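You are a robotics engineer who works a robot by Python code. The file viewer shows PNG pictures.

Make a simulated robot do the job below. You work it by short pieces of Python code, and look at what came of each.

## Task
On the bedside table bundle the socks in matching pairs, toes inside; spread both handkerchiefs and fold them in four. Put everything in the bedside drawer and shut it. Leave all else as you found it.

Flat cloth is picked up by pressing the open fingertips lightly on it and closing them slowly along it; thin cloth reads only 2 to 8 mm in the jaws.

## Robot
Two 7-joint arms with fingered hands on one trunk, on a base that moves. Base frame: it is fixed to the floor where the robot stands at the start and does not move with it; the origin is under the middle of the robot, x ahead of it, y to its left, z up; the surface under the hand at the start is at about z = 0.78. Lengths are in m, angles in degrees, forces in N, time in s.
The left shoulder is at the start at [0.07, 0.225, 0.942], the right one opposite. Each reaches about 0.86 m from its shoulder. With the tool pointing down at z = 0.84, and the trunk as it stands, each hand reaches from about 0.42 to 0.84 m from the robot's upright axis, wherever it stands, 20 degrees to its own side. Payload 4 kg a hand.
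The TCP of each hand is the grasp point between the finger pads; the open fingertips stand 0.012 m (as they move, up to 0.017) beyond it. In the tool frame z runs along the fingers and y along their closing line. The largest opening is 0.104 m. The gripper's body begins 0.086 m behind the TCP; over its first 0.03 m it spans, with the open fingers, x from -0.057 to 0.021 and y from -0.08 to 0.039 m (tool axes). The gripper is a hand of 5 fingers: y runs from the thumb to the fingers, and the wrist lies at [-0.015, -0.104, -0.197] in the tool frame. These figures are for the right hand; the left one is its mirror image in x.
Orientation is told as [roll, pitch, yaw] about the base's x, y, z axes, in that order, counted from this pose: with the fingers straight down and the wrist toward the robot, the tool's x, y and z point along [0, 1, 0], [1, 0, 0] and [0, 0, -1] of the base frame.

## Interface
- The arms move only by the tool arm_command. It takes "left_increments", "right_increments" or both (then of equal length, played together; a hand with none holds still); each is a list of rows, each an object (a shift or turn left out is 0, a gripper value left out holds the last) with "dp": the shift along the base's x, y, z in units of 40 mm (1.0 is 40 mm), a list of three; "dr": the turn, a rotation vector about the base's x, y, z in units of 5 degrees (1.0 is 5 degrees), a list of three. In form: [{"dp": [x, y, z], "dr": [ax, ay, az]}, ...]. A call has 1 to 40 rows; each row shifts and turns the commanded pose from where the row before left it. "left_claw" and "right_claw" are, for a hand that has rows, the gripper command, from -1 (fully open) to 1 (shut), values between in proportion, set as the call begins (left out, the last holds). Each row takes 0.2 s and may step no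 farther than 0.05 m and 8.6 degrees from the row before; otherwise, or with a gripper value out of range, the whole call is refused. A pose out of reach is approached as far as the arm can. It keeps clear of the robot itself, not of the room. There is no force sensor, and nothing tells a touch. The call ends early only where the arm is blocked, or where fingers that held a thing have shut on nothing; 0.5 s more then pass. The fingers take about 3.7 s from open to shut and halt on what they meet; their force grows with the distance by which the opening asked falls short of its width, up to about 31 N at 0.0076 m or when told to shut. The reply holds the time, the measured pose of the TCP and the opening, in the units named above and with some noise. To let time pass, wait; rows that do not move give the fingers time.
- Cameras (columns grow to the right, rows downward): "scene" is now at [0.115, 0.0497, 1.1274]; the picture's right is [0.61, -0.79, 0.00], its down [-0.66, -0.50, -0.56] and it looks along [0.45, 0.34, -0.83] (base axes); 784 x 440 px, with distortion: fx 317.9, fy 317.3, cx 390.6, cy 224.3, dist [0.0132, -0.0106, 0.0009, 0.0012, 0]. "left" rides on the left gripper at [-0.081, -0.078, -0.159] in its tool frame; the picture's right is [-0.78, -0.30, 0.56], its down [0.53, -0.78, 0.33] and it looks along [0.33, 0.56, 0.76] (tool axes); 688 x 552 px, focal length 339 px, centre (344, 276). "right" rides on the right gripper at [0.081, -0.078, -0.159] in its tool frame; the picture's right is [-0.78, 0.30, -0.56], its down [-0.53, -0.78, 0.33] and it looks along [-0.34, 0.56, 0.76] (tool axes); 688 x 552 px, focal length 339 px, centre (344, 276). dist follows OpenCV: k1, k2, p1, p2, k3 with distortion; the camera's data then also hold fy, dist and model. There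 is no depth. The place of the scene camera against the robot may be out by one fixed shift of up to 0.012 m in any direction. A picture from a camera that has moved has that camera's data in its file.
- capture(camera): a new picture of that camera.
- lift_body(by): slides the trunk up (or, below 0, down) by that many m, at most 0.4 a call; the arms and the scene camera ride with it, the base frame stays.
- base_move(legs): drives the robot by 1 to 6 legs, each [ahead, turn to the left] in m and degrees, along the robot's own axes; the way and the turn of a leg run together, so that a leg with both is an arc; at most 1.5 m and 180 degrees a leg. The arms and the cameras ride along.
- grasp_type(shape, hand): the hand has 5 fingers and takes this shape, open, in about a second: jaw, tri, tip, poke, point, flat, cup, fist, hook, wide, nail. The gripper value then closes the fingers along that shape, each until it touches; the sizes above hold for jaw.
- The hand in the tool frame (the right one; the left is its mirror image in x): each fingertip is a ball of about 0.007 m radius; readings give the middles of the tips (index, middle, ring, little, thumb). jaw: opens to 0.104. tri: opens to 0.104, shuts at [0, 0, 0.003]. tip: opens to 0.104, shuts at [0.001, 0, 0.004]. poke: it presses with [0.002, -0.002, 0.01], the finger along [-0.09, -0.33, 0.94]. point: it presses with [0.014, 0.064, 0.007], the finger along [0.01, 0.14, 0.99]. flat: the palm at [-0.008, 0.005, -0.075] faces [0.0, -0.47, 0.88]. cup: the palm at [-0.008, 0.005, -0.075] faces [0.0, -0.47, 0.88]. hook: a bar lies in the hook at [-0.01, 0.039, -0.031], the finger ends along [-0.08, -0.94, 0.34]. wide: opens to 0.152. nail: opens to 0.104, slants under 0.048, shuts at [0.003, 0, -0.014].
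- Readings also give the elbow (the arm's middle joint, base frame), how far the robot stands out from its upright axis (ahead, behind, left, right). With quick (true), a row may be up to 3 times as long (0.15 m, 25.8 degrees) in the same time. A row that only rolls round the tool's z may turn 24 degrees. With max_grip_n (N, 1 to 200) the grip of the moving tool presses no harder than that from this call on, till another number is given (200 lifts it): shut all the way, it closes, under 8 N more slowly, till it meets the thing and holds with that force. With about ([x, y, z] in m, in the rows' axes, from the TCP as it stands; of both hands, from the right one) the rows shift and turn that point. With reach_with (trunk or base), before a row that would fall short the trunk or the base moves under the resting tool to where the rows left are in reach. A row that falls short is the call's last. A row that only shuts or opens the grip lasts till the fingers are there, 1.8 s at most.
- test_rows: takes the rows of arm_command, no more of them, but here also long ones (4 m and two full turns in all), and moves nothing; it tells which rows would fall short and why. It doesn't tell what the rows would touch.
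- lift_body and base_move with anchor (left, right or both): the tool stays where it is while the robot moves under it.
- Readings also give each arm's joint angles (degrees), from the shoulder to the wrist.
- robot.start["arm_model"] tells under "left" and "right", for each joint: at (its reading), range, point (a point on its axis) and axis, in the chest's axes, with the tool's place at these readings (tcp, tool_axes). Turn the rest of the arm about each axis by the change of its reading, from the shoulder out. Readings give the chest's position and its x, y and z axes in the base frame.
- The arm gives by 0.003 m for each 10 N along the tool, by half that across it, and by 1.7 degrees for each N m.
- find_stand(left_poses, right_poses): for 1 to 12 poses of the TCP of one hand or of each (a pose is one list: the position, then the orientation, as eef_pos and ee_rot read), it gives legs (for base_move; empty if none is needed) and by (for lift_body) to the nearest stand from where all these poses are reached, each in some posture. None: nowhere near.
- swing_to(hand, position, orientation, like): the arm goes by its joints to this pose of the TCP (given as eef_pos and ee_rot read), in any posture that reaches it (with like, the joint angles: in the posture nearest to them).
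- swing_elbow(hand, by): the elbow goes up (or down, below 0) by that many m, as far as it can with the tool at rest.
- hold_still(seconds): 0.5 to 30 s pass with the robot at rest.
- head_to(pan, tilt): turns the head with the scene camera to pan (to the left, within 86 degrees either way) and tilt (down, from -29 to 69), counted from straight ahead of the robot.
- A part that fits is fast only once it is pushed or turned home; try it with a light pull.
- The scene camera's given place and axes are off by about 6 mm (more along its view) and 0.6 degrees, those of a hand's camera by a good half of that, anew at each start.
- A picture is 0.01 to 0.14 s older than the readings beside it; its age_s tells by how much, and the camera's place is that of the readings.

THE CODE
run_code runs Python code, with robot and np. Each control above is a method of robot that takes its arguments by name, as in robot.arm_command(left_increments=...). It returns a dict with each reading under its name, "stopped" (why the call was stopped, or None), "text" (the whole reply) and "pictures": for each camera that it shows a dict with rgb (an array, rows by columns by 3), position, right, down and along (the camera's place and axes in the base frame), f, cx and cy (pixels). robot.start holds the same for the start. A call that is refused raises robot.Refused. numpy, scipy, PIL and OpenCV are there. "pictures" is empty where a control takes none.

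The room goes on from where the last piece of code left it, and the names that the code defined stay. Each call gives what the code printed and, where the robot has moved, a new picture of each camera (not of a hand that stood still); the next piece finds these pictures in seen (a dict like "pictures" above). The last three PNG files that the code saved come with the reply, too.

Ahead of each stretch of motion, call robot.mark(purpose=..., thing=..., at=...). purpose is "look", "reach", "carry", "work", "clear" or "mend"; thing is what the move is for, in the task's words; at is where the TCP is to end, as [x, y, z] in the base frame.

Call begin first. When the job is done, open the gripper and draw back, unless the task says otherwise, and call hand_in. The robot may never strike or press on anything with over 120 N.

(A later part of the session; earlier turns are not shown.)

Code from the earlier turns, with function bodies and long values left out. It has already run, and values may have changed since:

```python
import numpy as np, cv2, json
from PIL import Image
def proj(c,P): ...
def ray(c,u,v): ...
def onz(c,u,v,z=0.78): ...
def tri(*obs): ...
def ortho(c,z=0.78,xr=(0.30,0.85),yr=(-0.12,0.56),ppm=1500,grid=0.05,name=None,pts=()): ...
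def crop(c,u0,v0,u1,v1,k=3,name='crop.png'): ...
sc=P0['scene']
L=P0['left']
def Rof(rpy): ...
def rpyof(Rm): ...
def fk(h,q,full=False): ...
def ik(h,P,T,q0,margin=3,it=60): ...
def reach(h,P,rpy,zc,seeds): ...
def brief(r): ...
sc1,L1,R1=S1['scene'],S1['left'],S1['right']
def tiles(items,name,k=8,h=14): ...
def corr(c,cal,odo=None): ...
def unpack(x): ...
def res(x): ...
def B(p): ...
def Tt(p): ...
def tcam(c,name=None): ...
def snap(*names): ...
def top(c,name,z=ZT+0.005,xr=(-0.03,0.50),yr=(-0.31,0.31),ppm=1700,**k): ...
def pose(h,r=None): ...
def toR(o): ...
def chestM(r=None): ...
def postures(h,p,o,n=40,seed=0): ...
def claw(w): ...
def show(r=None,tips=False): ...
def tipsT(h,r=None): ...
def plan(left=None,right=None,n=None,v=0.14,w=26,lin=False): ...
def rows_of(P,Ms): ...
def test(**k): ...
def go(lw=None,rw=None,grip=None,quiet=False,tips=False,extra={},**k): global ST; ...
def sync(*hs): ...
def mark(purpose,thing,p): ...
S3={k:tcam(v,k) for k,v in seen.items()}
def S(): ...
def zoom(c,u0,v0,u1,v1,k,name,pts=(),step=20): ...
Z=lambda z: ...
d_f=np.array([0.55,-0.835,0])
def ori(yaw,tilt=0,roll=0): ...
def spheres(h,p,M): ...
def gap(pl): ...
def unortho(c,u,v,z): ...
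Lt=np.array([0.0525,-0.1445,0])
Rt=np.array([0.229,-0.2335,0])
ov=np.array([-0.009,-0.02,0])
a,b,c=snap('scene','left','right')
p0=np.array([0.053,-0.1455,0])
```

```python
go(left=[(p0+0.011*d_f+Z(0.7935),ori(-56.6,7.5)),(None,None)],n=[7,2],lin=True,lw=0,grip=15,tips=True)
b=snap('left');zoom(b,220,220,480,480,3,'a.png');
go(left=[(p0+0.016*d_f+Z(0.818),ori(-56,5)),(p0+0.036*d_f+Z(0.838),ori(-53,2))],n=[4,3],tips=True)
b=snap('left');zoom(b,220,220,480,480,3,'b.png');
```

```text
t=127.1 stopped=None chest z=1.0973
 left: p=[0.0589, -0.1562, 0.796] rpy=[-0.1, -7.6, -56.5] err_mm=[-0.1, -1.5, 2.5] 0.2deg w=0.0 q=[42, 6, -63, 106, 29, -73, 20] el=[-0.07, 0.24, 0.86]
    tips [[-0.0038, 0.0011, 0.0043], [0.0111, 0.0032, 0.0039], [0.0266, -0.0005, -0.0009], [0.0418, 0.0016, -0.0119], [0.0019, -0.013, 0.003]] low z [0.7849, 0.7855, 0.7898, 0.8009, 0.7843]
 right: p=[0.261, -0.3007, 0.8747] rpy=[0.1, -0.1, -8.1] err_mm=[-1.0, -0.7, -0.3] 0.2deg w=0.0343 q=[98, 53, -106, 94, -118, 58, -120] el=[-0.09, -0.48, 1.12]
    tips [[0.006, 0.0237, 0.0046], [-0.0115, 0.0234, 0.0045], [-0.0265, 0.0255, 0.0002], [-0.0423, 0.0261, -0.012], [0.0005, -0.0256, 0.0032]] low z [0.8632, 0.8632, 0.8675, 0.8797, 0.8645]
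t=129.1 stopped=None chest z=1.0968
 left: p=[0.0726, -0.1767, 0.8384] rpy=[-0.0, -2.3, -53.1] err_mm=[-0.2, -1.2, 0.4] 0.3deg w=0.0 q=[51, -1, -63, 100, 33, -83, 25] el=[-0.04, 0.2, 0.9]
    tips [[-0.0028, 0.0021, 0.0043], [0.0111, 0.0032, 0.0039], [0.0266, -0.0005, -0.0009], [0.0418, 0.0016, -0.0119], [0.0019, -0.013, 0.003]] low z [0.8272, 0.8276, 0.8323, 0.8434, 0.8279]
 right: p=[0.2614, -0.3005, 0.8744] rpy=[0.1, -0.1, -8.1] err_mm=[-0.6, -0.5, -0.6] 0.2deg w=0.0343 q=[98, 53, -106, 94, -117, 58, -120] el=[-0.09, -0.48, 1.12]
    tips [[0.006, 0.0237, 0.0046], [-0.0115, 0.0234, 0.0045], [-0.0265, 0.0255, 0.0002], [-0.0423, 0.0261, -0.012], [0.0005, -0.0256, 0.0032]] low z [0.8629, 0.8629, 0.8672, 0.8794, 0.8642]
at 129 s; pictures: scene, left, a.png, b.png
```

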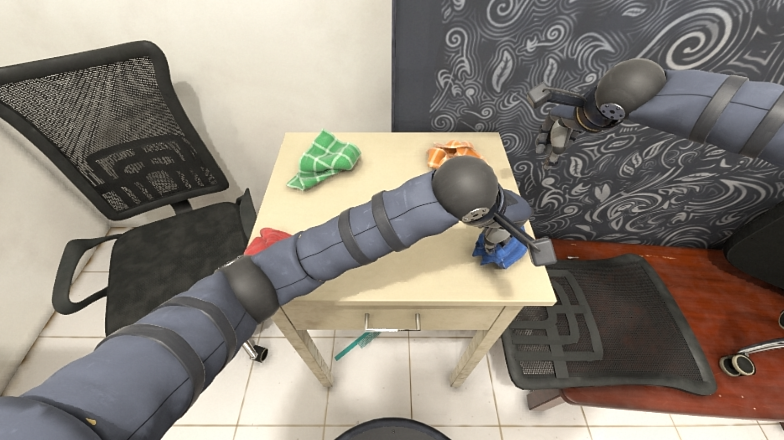

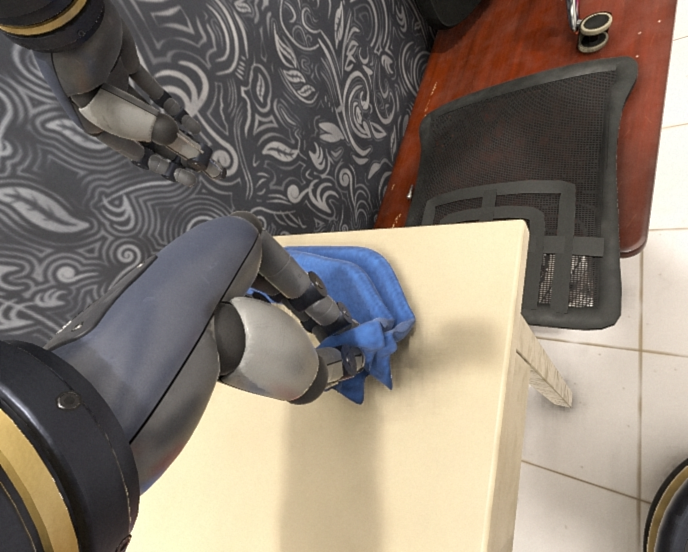

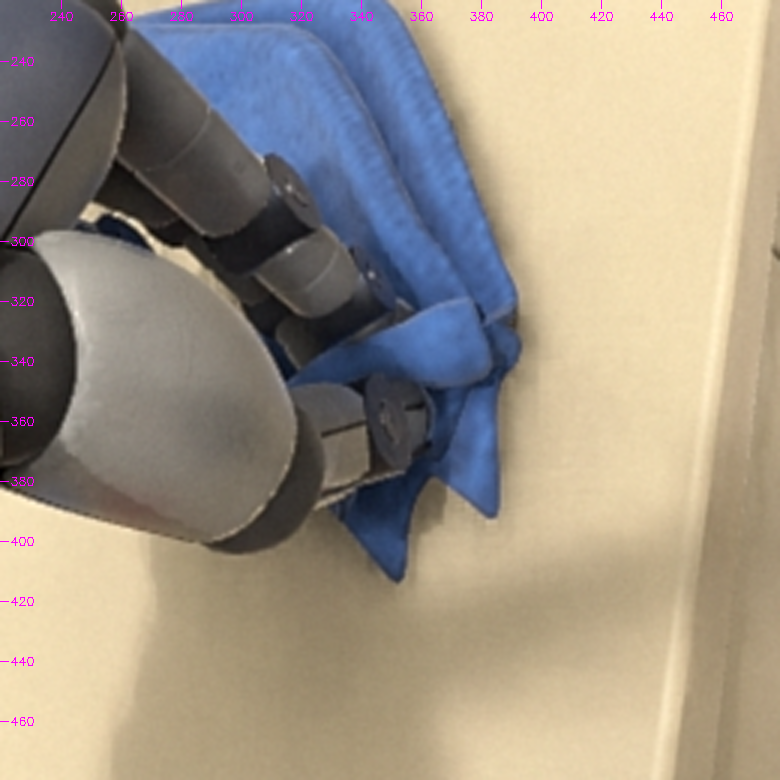

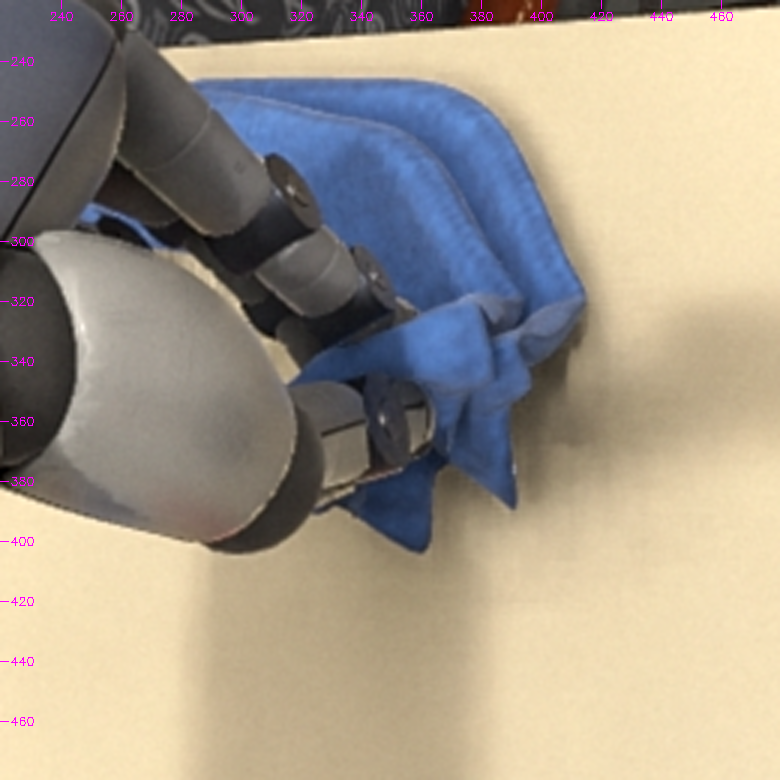

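```python
show()
k=dict(left=[([0.105,-0.201,0.834],ori(-44,0)),([0.134,-0.214,0.816],ori(-34,0)),([0.137,-0.215,0.804],ori(-32,0))],n=[3,3,2])
print(gap(plan(**k))); test(**k)
go(**k)
mark('clear','blue toes folded in',[0.11,0.02,0.885])
go(left=[([0.139,-0.216,0.805],None)],n=6,lw=0.03,grip=200,quiet=True)
go(left=[([0.141,-0.216,0.84],None),([0.11,0.0,0.885],ori(-55))],n=[4,9],tips=True)
a,b,c=snap('scene','left','right');zoom(b,300,20,540,240,4,'a.png');top(c,'b.png',z=0.79,xr=(0.1,0.3),yr=(-0.3,-0.12),ppm=4000,grid=0.02);top(a,'c.png',z=0.79,xr=(0.04,0.3),yr=(-0.3,-0.12),ppm=3500,grid=0.02);
```

```text
t=129.1 stopped=None chest z=1.0968
 left: p=[0.0726, -0.1767, 0.8384] rpy=[-0.0, -2.3, -53.1] err_mm=[-0.2, -1.2, 0.4] 0.3deg w=0.0 q=[51, -1, -63, 100, 33, -83, 25] el=[-0.04, 0.2, 0.9]
 right: p=[0.2614, -0.3005, 0.8744] rpy=[0.1, -0.1, -8.1] err_mm=[-0.6, -0.5, -0.6] 0.2deg w=0.0343 q=[98, 53, -106, 94, -117, 58, -120] el=[-0.09, -0.48, 1.12]
[0.072 0.066 0.059 0.055 0.049 0.04  0.036 0.037 0.037]
TEST 8 rows: every row is in reach
left fingertips at the last pose, as now bent (base frame): [[0.514, 0.01, 0.801], [0.523, 0.021, 0.801], [0.53, 0.036, 0.805], [0.54, 0.047, 0.816], [0.505, 0.023, 0.802]]
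t=131.2 stopped=None chest z=1.0967
 left: p=[0.1371, -0.2157, 0.8049] rpy=[0.0, 0.0, -32.1] err_mm=[0.1, -0.7, 0.9] 0.1deg w=0.0 q=[68, -8, -82, 78, 37, -73, 54] el=[-0.0, 0.16, 0.98]
 right: p=[0.2614, -0.3009, 0.8748] rpy=[0.1, -0.1, -8.1] err_mm=[-0.6, -0.9, -0.2] 0.2deg w=0.0343 q=[98, 53, -106, 94, -117, 58, -121] el=[-0.09, -0.48, 1.12]
t=136.3 stopped=None chest z=1.0962
 left: p=[0.1097, -0.0006, 0.8852] rpy=[-0.1, -0.2, -55.0] err_mm=[-0.3, -0.6, 0.2] 0.2deg w=0.029 q=[80, 34, -80, 113, 68, -62, 26] el=[-0.02, 0.39, 1.05]
    tips [[-0.0061, 0.0223, 0.0045], [0.0109, 0.0219, 0.0039], [0.0266, 0.0222, 0.0014], [0.0427, 0.0238, -0.0115], [0.0003, -0.0231, 0.0031]] low z [0.8738, 0.8744, 0.8768, 0.8897, 0.875]
 right: p=[0.2614, -0.3008, 0.8748] rpy=[0.1, -0.1, -8.1] err_mm=[-0.6, -0.8, -0.2] 0.2deg w=0.0343 q=[98, 53, -106, 94, -117, 58, -121] el=[-0.09, -0.48, 1.12]
    tips [[0.006, 0.0237, 0.0046], [-0.0115, 0.0234, 0.0045], [-0.0265, 0.0255, 0.0002], [-0.0423, 0.0261, -0.012], [0.0005, -0.0256, 0.0032]] low z [0.8633, 0.8633, 0.8676, 0.8798, 0.8646]
at 136 s; pictures: scene, left, a.png, b.png, c.png
```

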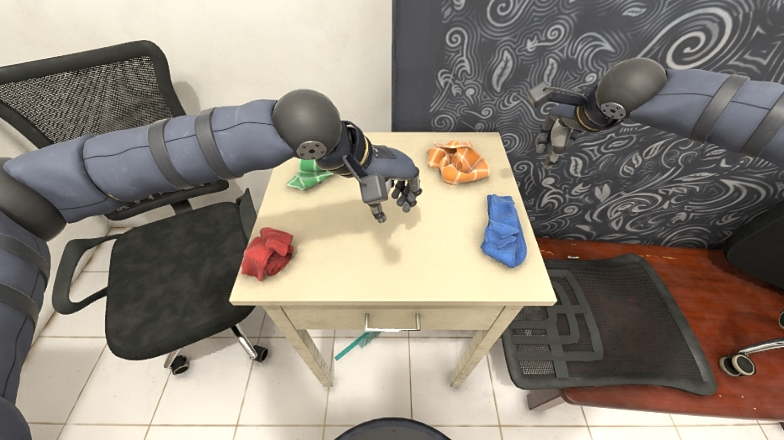

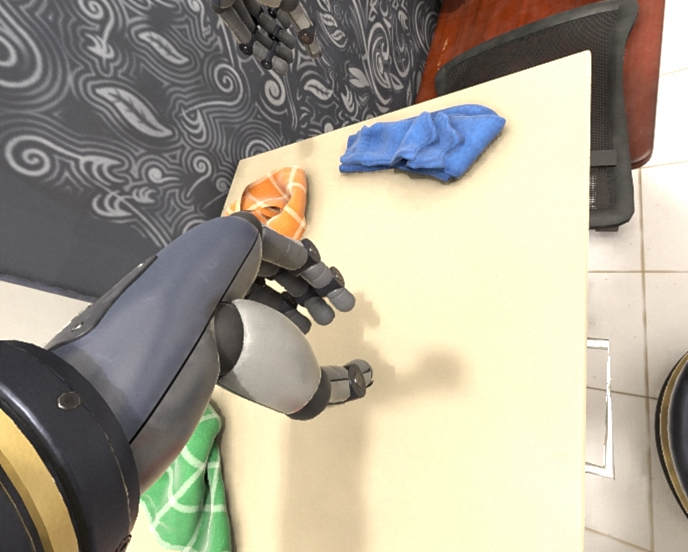

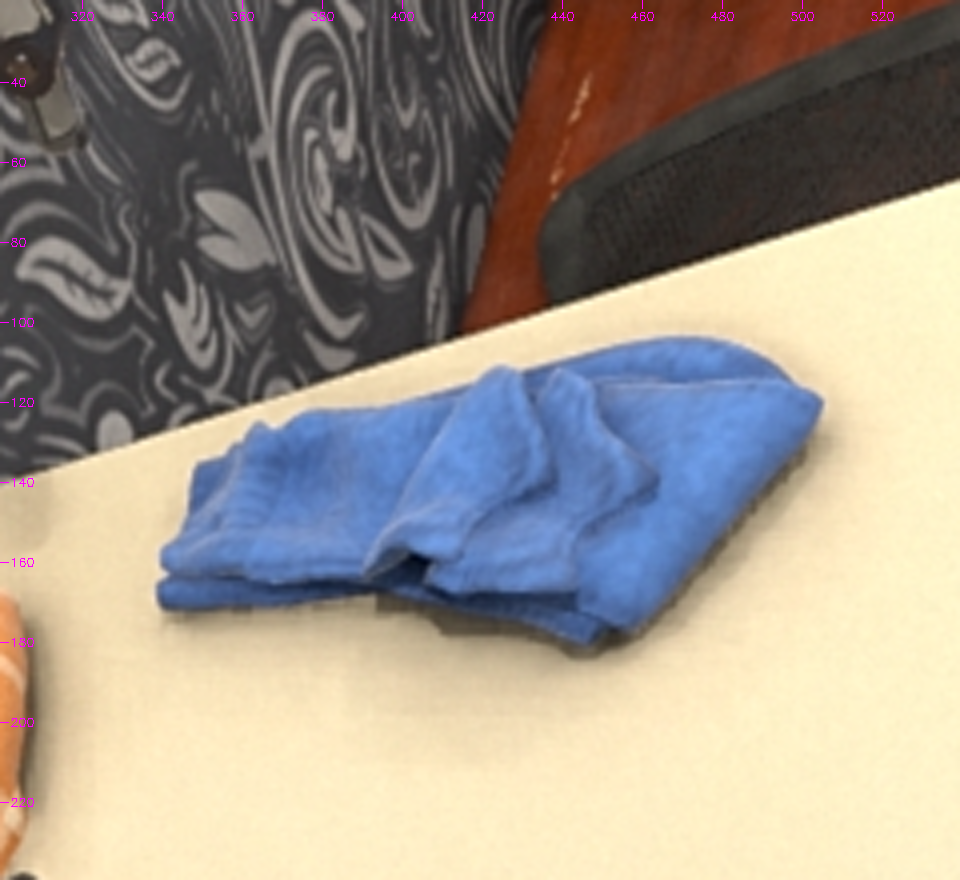

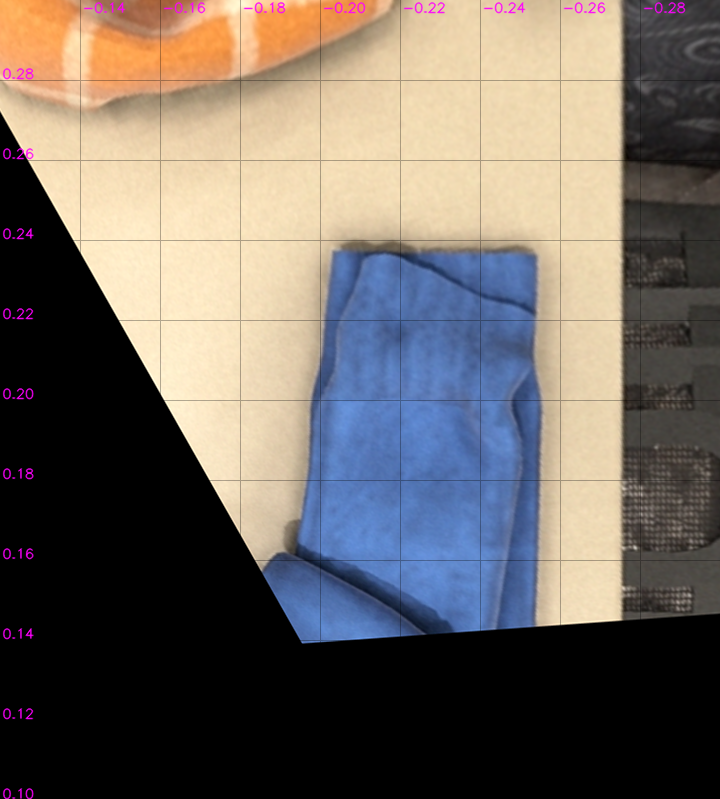

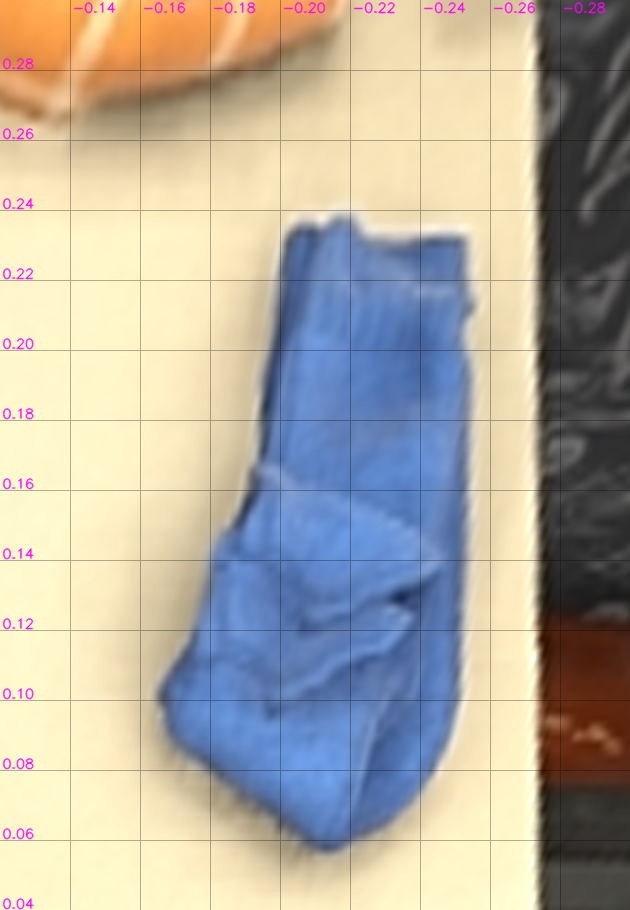

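```python
mark('reach','cuffs of the blue socks',[0.208,-0.229,0.795])
Rp=np.array([0.2075,-0.229,0])
go(right=[(Rp+[0.006,-0.008,0.835],ori(-3,2)),(Rp+Z(0.812),ori(-3,2.3)),(Rp+Z(0.7935),None)],left=[([0.13,0.03,0.885],None),([0.14,0.05,0.885],None),(None,None)],n=[5,3,3],rw=0.030,tips=True)
c=snap('right');zoom(c,220,220,460,480,3,'a.png');
```

```text
t=138.9 stopped=None chest z=1.101
 left: p=[0.1396, 0.049, 0.8855] rpy=[-0.1, -0.2, -54.9] err_mm=[-0.4, -1.0, 0.5] 0.2deg w=0.029 q=[78, 41, -79, 109, 74, -60, 15] el=[-0.04, 0.42, 1.05]
    tips [[-0.0061, 0.0223, 0.0045], [0.0109, 0.0219, 0.0039], [0.0266, 0.0222, 0.0014], [0.0427, 0.0238, -0.0115], [0.0003, -0.0231, 0.0031]] low z [0.8741, 0.8747, 0.8771, 0.89, 0.8753]
 right: p=[0.2072, -0.23, 0.7941] rpy=[0.0, -2.5, -3.0] err_mm=[-0.3, -1.0, 0.6] 0.2deg w=0.0283 q=[88, 51, -108, 106, -138, 57, -102] el=[-0.08, -0.47, 1.09]
    tips [[0.0056, 0.0182, 0.0036], [-0.0117, 0.0197, 0.0025], [-0.0271, 0.0181, -0.0005], [-0.0421, 0.0208, -0.0114], [0.0015, -0.0135, 0.0011]] low z [0.7843, 0.7855, 0.7884, 0.7994, 0.7854]
at 139 s; pictures: scene, right, left, a.png
```

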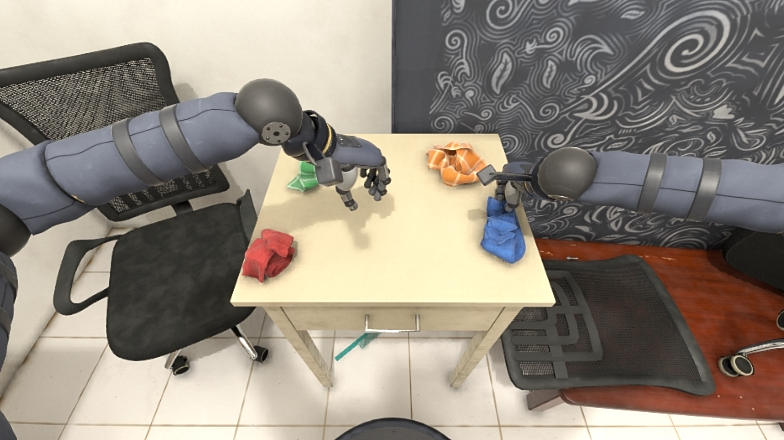

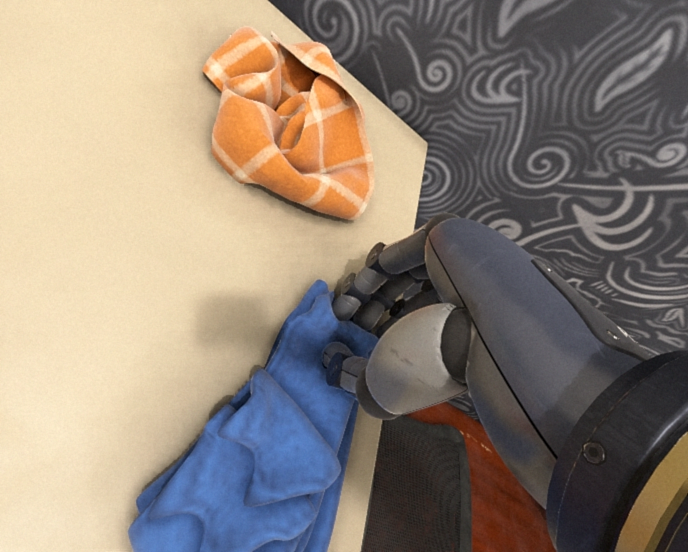

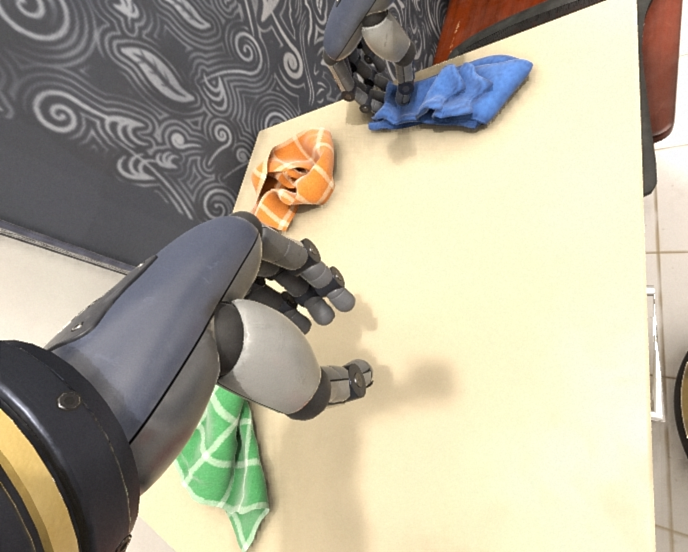

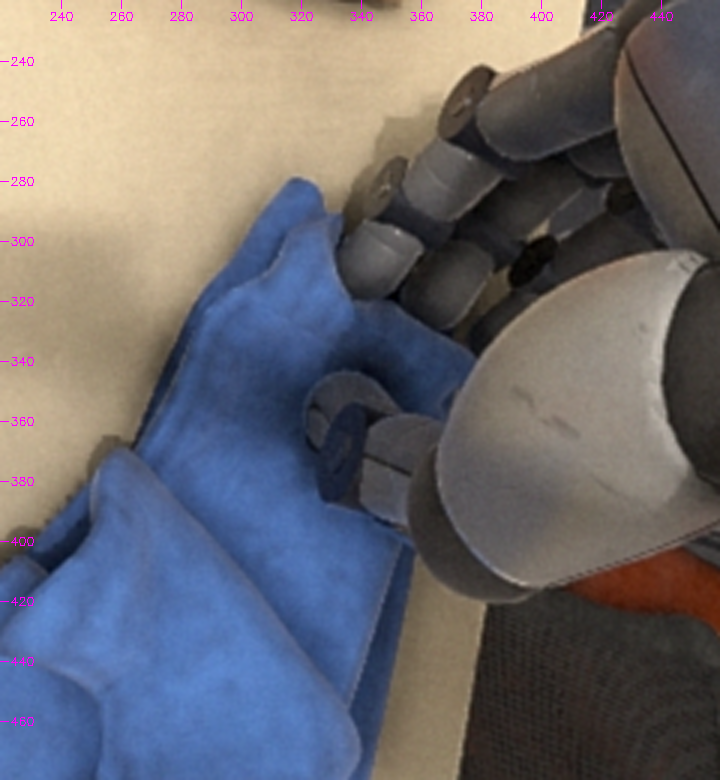

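```python
mark('work','wrap the blue cuffs over the toes',[0.095,-0.205,0.82])
go(right=[(Rp+[-0.002,0,0.7925],ori(-3,1)),(Rp+[-0.005,0,0.7935],ori(-3,0)),(None,None)],n=[2,3,2],lin=True,rw=0,grip=12,tips=True)
c=snap('right');zoom(c,220,220,460,480,3,'a.png');
go(right=[(Rp+[-0.010,0,0.815],None),(Rp+[-0.026,0.001,0.833],ori(-6,0))],n=[3,3],tips=True)
b,c=snap('left','right');zoom(c,220,220,460,480,3,'b.png');zoom(b,330,10,550,170,4,'c.png');
```

```text
t=140.9 stopped=None chest z=1.101
 left: p=[0.1398, 0.049, 0.8855] rpy=[-0.1, -0.2, -54.9] err_mm=[-0.2, -1.0, 0.5] 0.2deg w=0.029 q=[78, 41, -79, 109, 74, -60, 15] el=[-0.04, 0.42, 1.05]
    tips [[-0.0061, 0.0223, 0.0045], [0.0109, 0.0219, 0.0039], [0.0266, 0.0222, 0.0014], [0.0427, 0.0238, -0.0115], [0.0003, -0.0231, 0.0031]] low z [0.8741, 0.8747, 0.8771, 0.89, 0.8753]
 right: p=[0.2024, -0.2299, 0.7942] rpy=[-0.1, -0.2, -3.0] err_mm=[-0.1, -0.9, 0.7] 0.2deg w=0.0101 q=[89, 51, -108, 106, -134, 57, -104] el=[-0.08, -0.47, 1.09]
    tips [[0.0068, 0.0121, 0.0026], [-0.0112, 0.011, 0.0029], [-0.0268, 0.0077, -0.0003], [-0.0428, 0.0098, -0.0118], [0.0004, -0.004, -0.0004]] low z [0.7846, 0.7844, 0.7876, 0.7991, 0.7876]
t=142.6 stopped=None chest z=1.101
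 left: p=[0.1399, 0.0488, 0.8854] rpy=[-0.1, -0.1, -54.9] err_mm=[-0.1, -1.2, 0.4] 0.2deg w=0.029 q=[78, 41, -79, 109, 74, -60, 15] el=[-0.04, 0.42, 1.05]
    tips [[-0.0061, 0.0223, 0.0045], [0.0109, 0.0219, 0.0039], [0.0266, 0.0222, 0.0014], [0.0427, 0.0238, -0.0115], [0.0003, -0.0231, 0.0031]] low z [0.8739, 0.8745, 0.877, 0.8899, 0.8753]
 right: p=[0.1809, -0.2289, 0.8327] rpy=[-0.1, -0.2, -5.6] err_mm=[-0.6, -0.9, -0.3] 0.4deg w=0.0077 q=[93, 54, -106, 113, -132, 64, -102] el=[-0.1, -0.48, 1.1]
    tips [[0.0063, 0.0111, 0.0035], [-0.0112, 0.0088, 0.0028], [-0.0269, 0.0059, -0.0004], [-0.0426, 0.0075, -0.0123], [0.0011, -0.0036, 0.0]] low z [0.8222, 0.823, 0.8262, 0.8381, 0.8257]
at 143 s; pictures: scene, right, a.png, b.png, c.png
```

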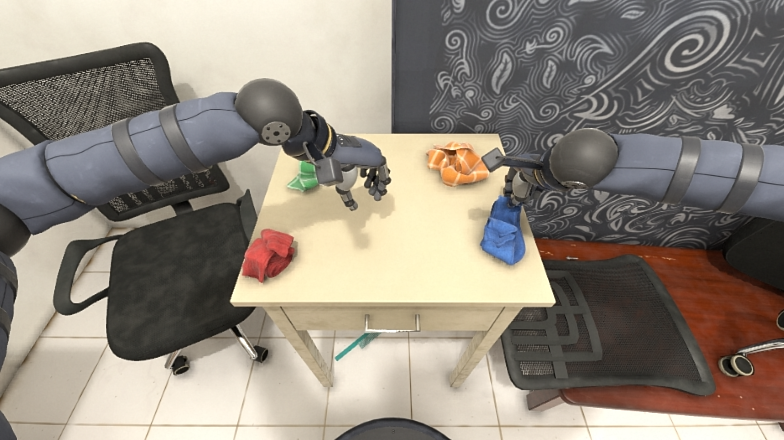

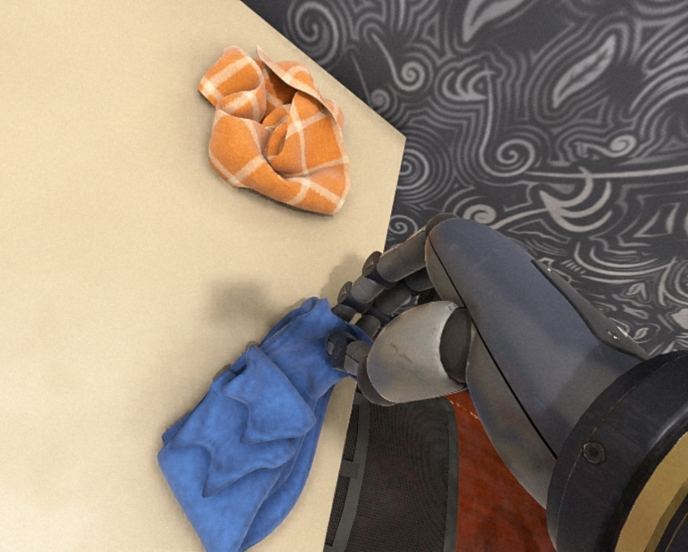

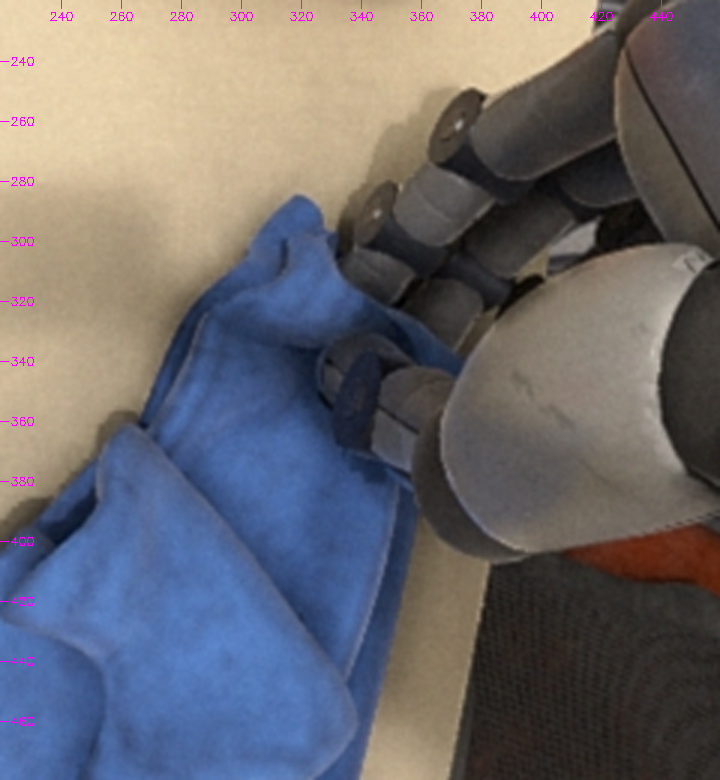

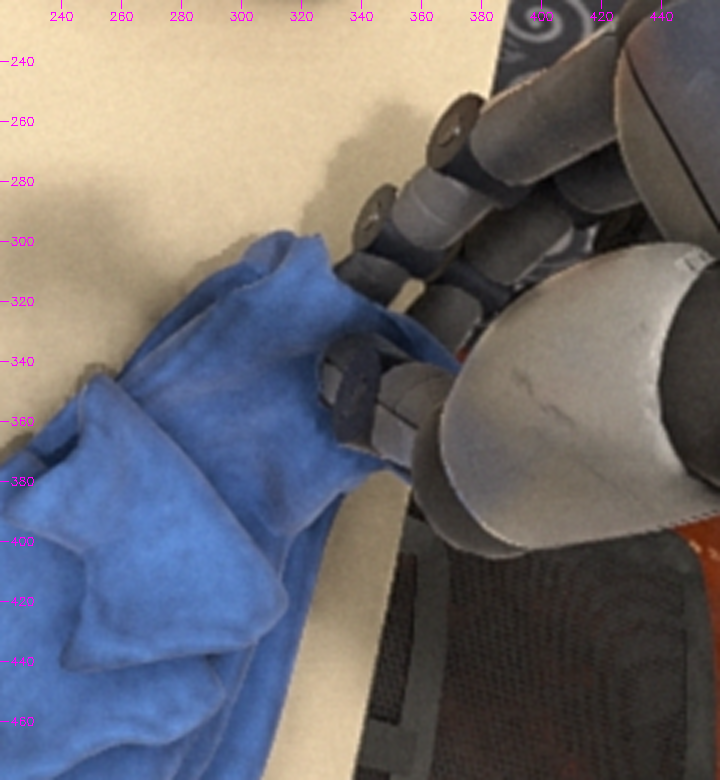

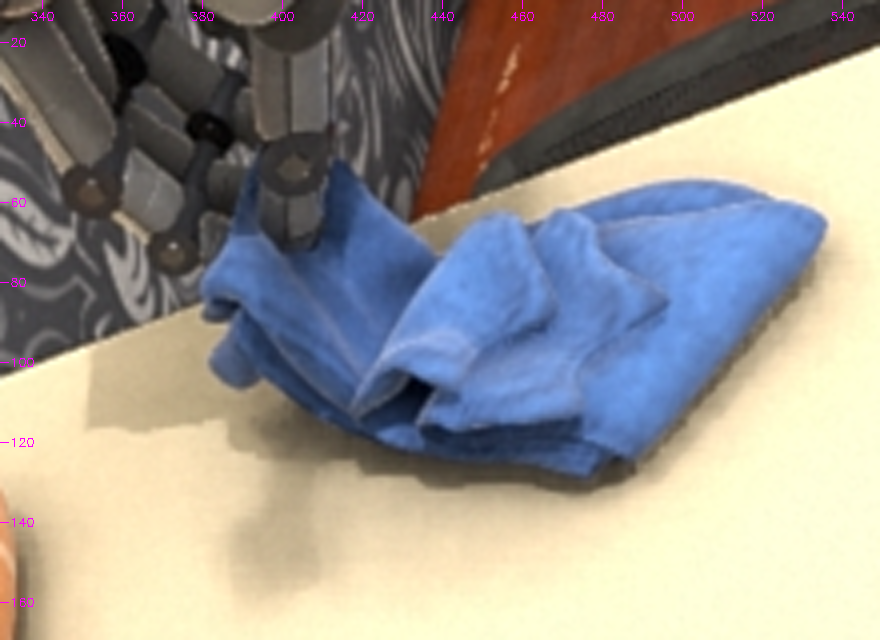

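```python
go(right=[([0.148,-0.222,0.845],ori(-12,1)),([0.113,-0.209,0.837],ori(-19,3)),([0.096,-0.201,0.818],ori(-22,4))],n=[3,3,3],tips=True)
a,b,c=snap('scene','left','right');zoom(c,200,220,460,480,3,'b.png');zoom(b,380,10,600,170,4,'c.png');
```

```text
t=144.7 stopped=None chest z=1.1032
 left: p=[0.1398, 0.0488, 0.8855] rpy=[-0.1, -0.2, -54.9] err_mm=[-0.2, -1.2, 0.5] 0.2deg w=0.029 q=[78, 41, -79, 109, 74, -60, 15] el=[-0.04, 0.42, 1.05]
    tips [[-0.0061, 0.0223, 0.0045], [0.0109, 0.0219, 0.0039], [0.0266, 0.0222, 0.0014], [0.0427, 0.0238, -0.0115], [0.0003, -0.0231, 0.0031]] low z [0.8741, 0.8747, 0.8771, 0.89, 0.8753]
 right: p=[0.0957, -0.2022, 0.8182] rpy=[-0.0, -4.0, -21.9] err_mm=[-0.3, -1.2, 0.2] 0.1deg w=0.0077 q=[88, 49, -109, 130, -144, 88, -70] el=[-0.08, -0.47, 1.09]
    tips [[0.0063, 0.0111, 0.0035], [-0.0112, 0.0088, 0.0028], [-0.0269, 0.0059, -0.0004], [-0.0426, 0.0075, -0.0123], [0.0011, -0.0036, 0.0]] low z [0.8085, 0.809, 0.812, 0.824, 0.8109]
at 145 s; pictures: scene, right, b.png, c.png
```

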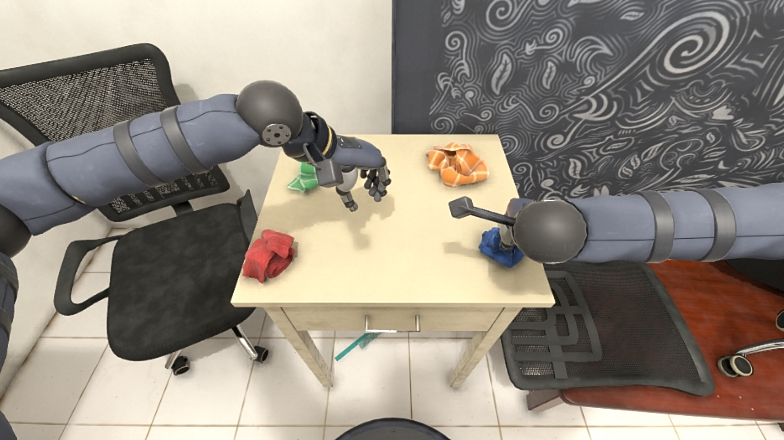

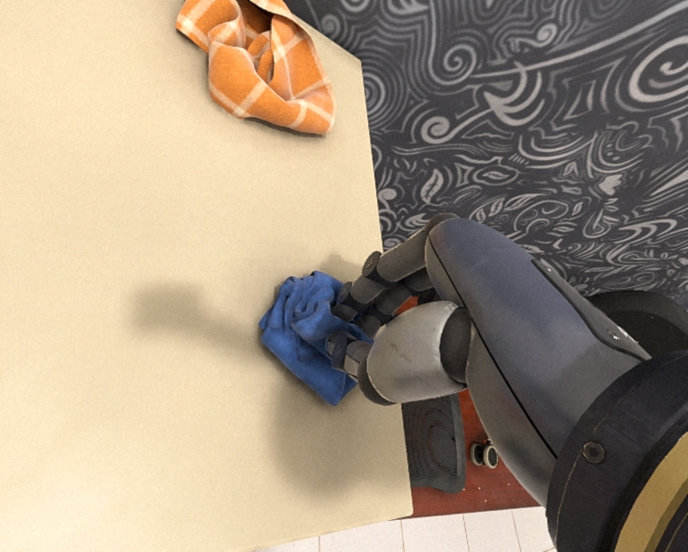

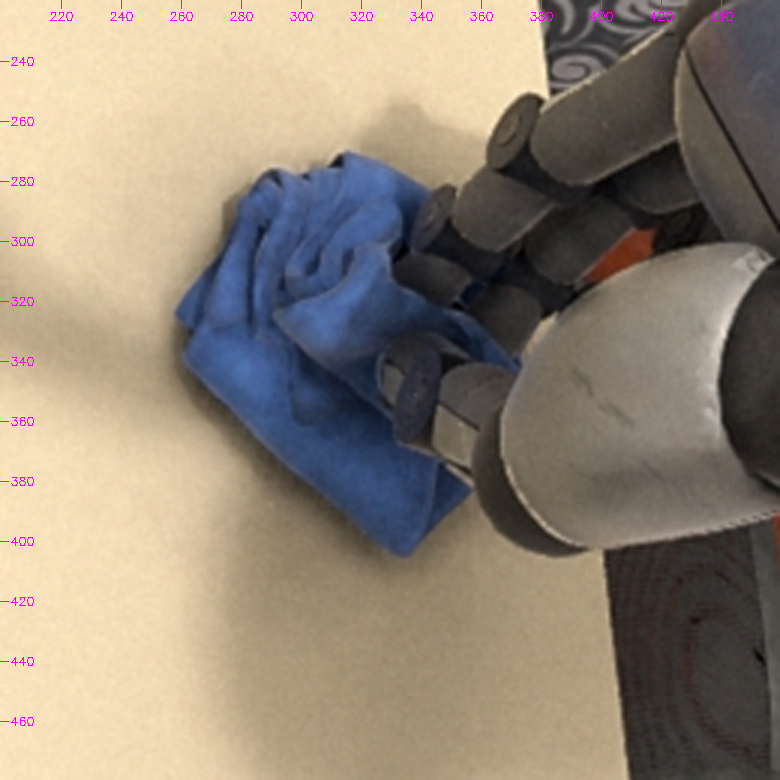

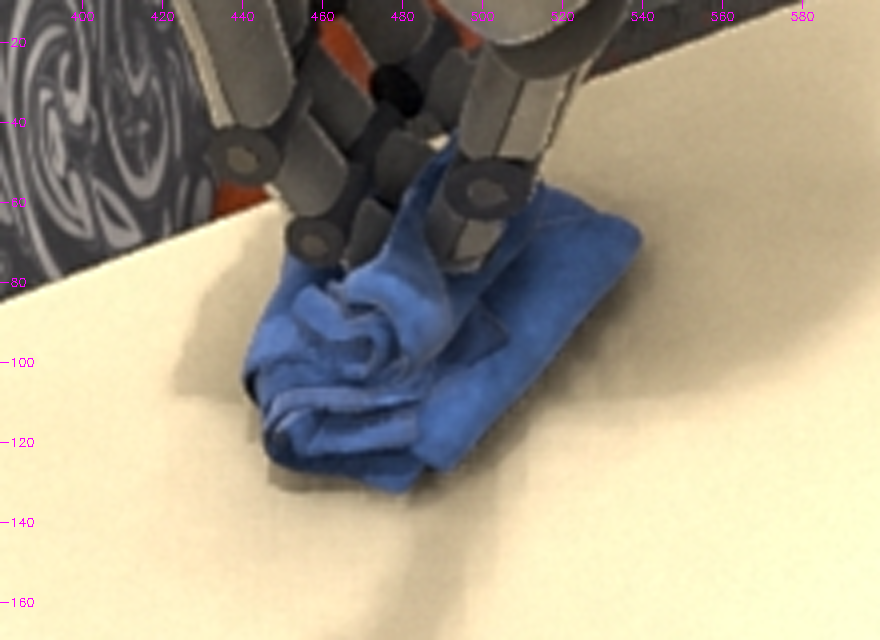

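```python
go(right=[([0.087,-0.193,0.813],ori(-25,4))],n=3,quiet=True)
mark('clear','blue sock bundle',[0.17,-0.24,0.885])
go(right=[([0.081,-0.190,0.813],None)],n=6,rw=0.028,grip=200,quiet=True)
go(right=[([0.070,-0.186,0.83],None),([0.085,-0.195,0.865],ori(-18,2)),([0.15,-0.24,0.89],ori(5,0))],n=[3,3,5],tips=False)
a,b,c=snap('scene','left','right');zoom(c,0,280,300,552,3,'a.png');zoom(b,380,10,600,170,4,'b.png');top(a,'c.png',z=0.80,xr=(0.0,0.2),yr=(-0.3,-0.1),ppm=4000,grid=0.02);
```

```text
t=150.6 stopped=None chest z=1.102
 left: p=[0.1398, 0.0491, 0.8845] rpy=[-0.1, -0.1, -54.9] err_mm=[-0.2, -0.9, -0.5] 0.2deg w=0.029 q=[78, 41, -79, 109, 74, -60, 15] el=[-0.04, 0.42, 1.05]
 right: p=[0.1496, -0.2419, 0.8891] rpy=[-0.2, -0.1, 5.2] err_mm=[-0.4, -1.9, -0.9] 0.3deg w=0.0266 q=[100, 62, -104, 120, -122, 62, -118] el=[-0.14, -0.51, 1.13]
at 151 s; pictures: scene, right, a.png, b.png, c.png
```

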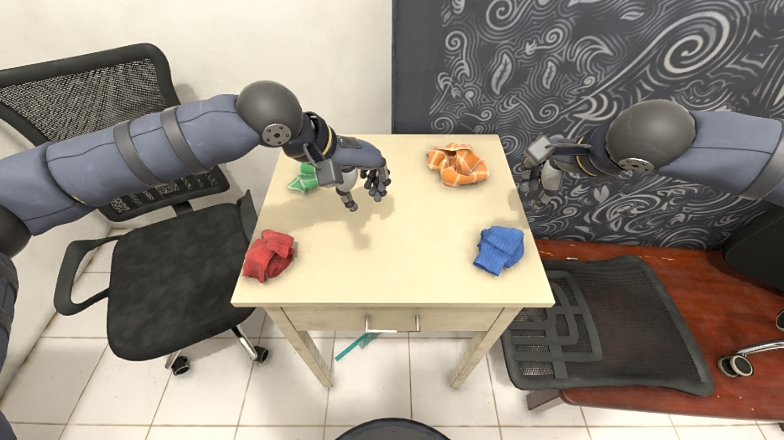

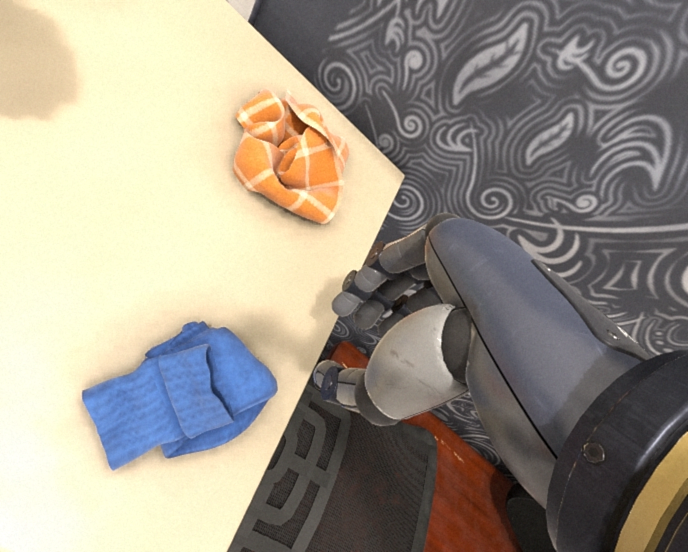

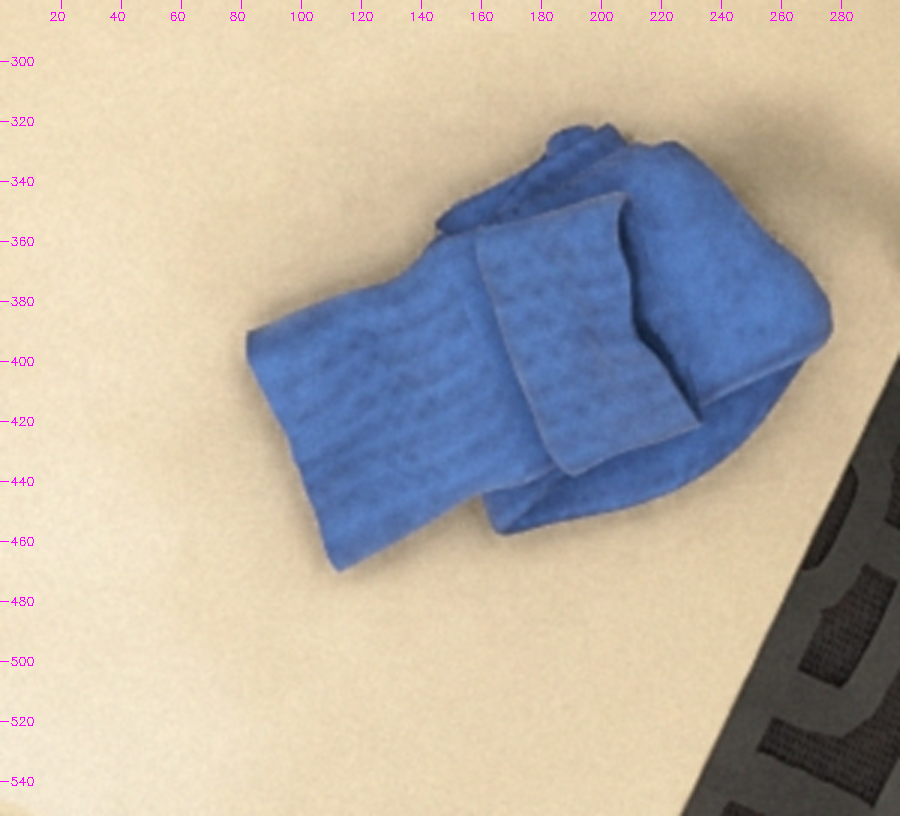

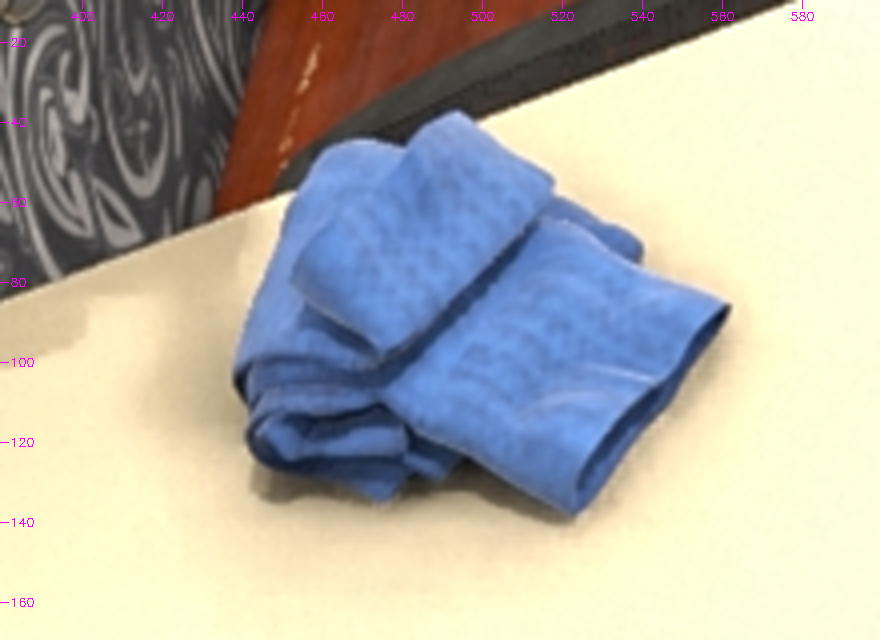

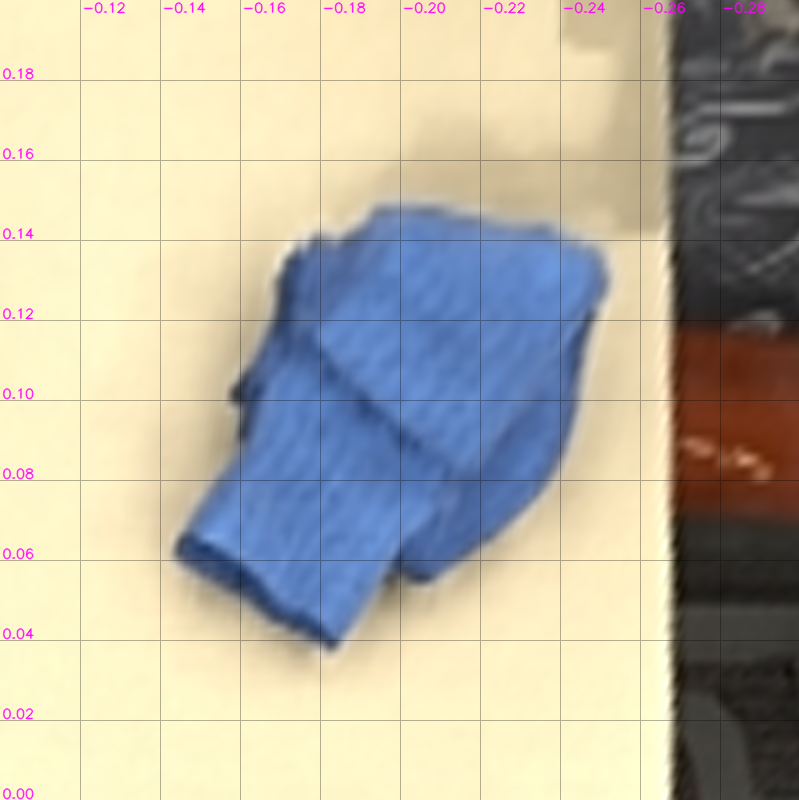

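```python
tL1,tR1,tL0,tsc0=tcam(L1),tcam(R1),tcam(L),tcam(sc)
i1=zoom(tL1,470,0,620,175,5,None);i2=zoom(tL0,275,10,405,195,5,None)
H=max(i1.shape[0],i2.shape[0]);Image.fromarray(np.hstack([cv2.copyMakeBorder(i,0,H-i.shape[0],0,0,0) for i in (i1,i2)])).save('a.png')
zoom(S3['right'],195,60,475,245,5,'b.png');zoom(tR1,95,90,305,225,6,'c.png');
```

```text
at 151 s; pictures: a.png, b.png, c.png
```

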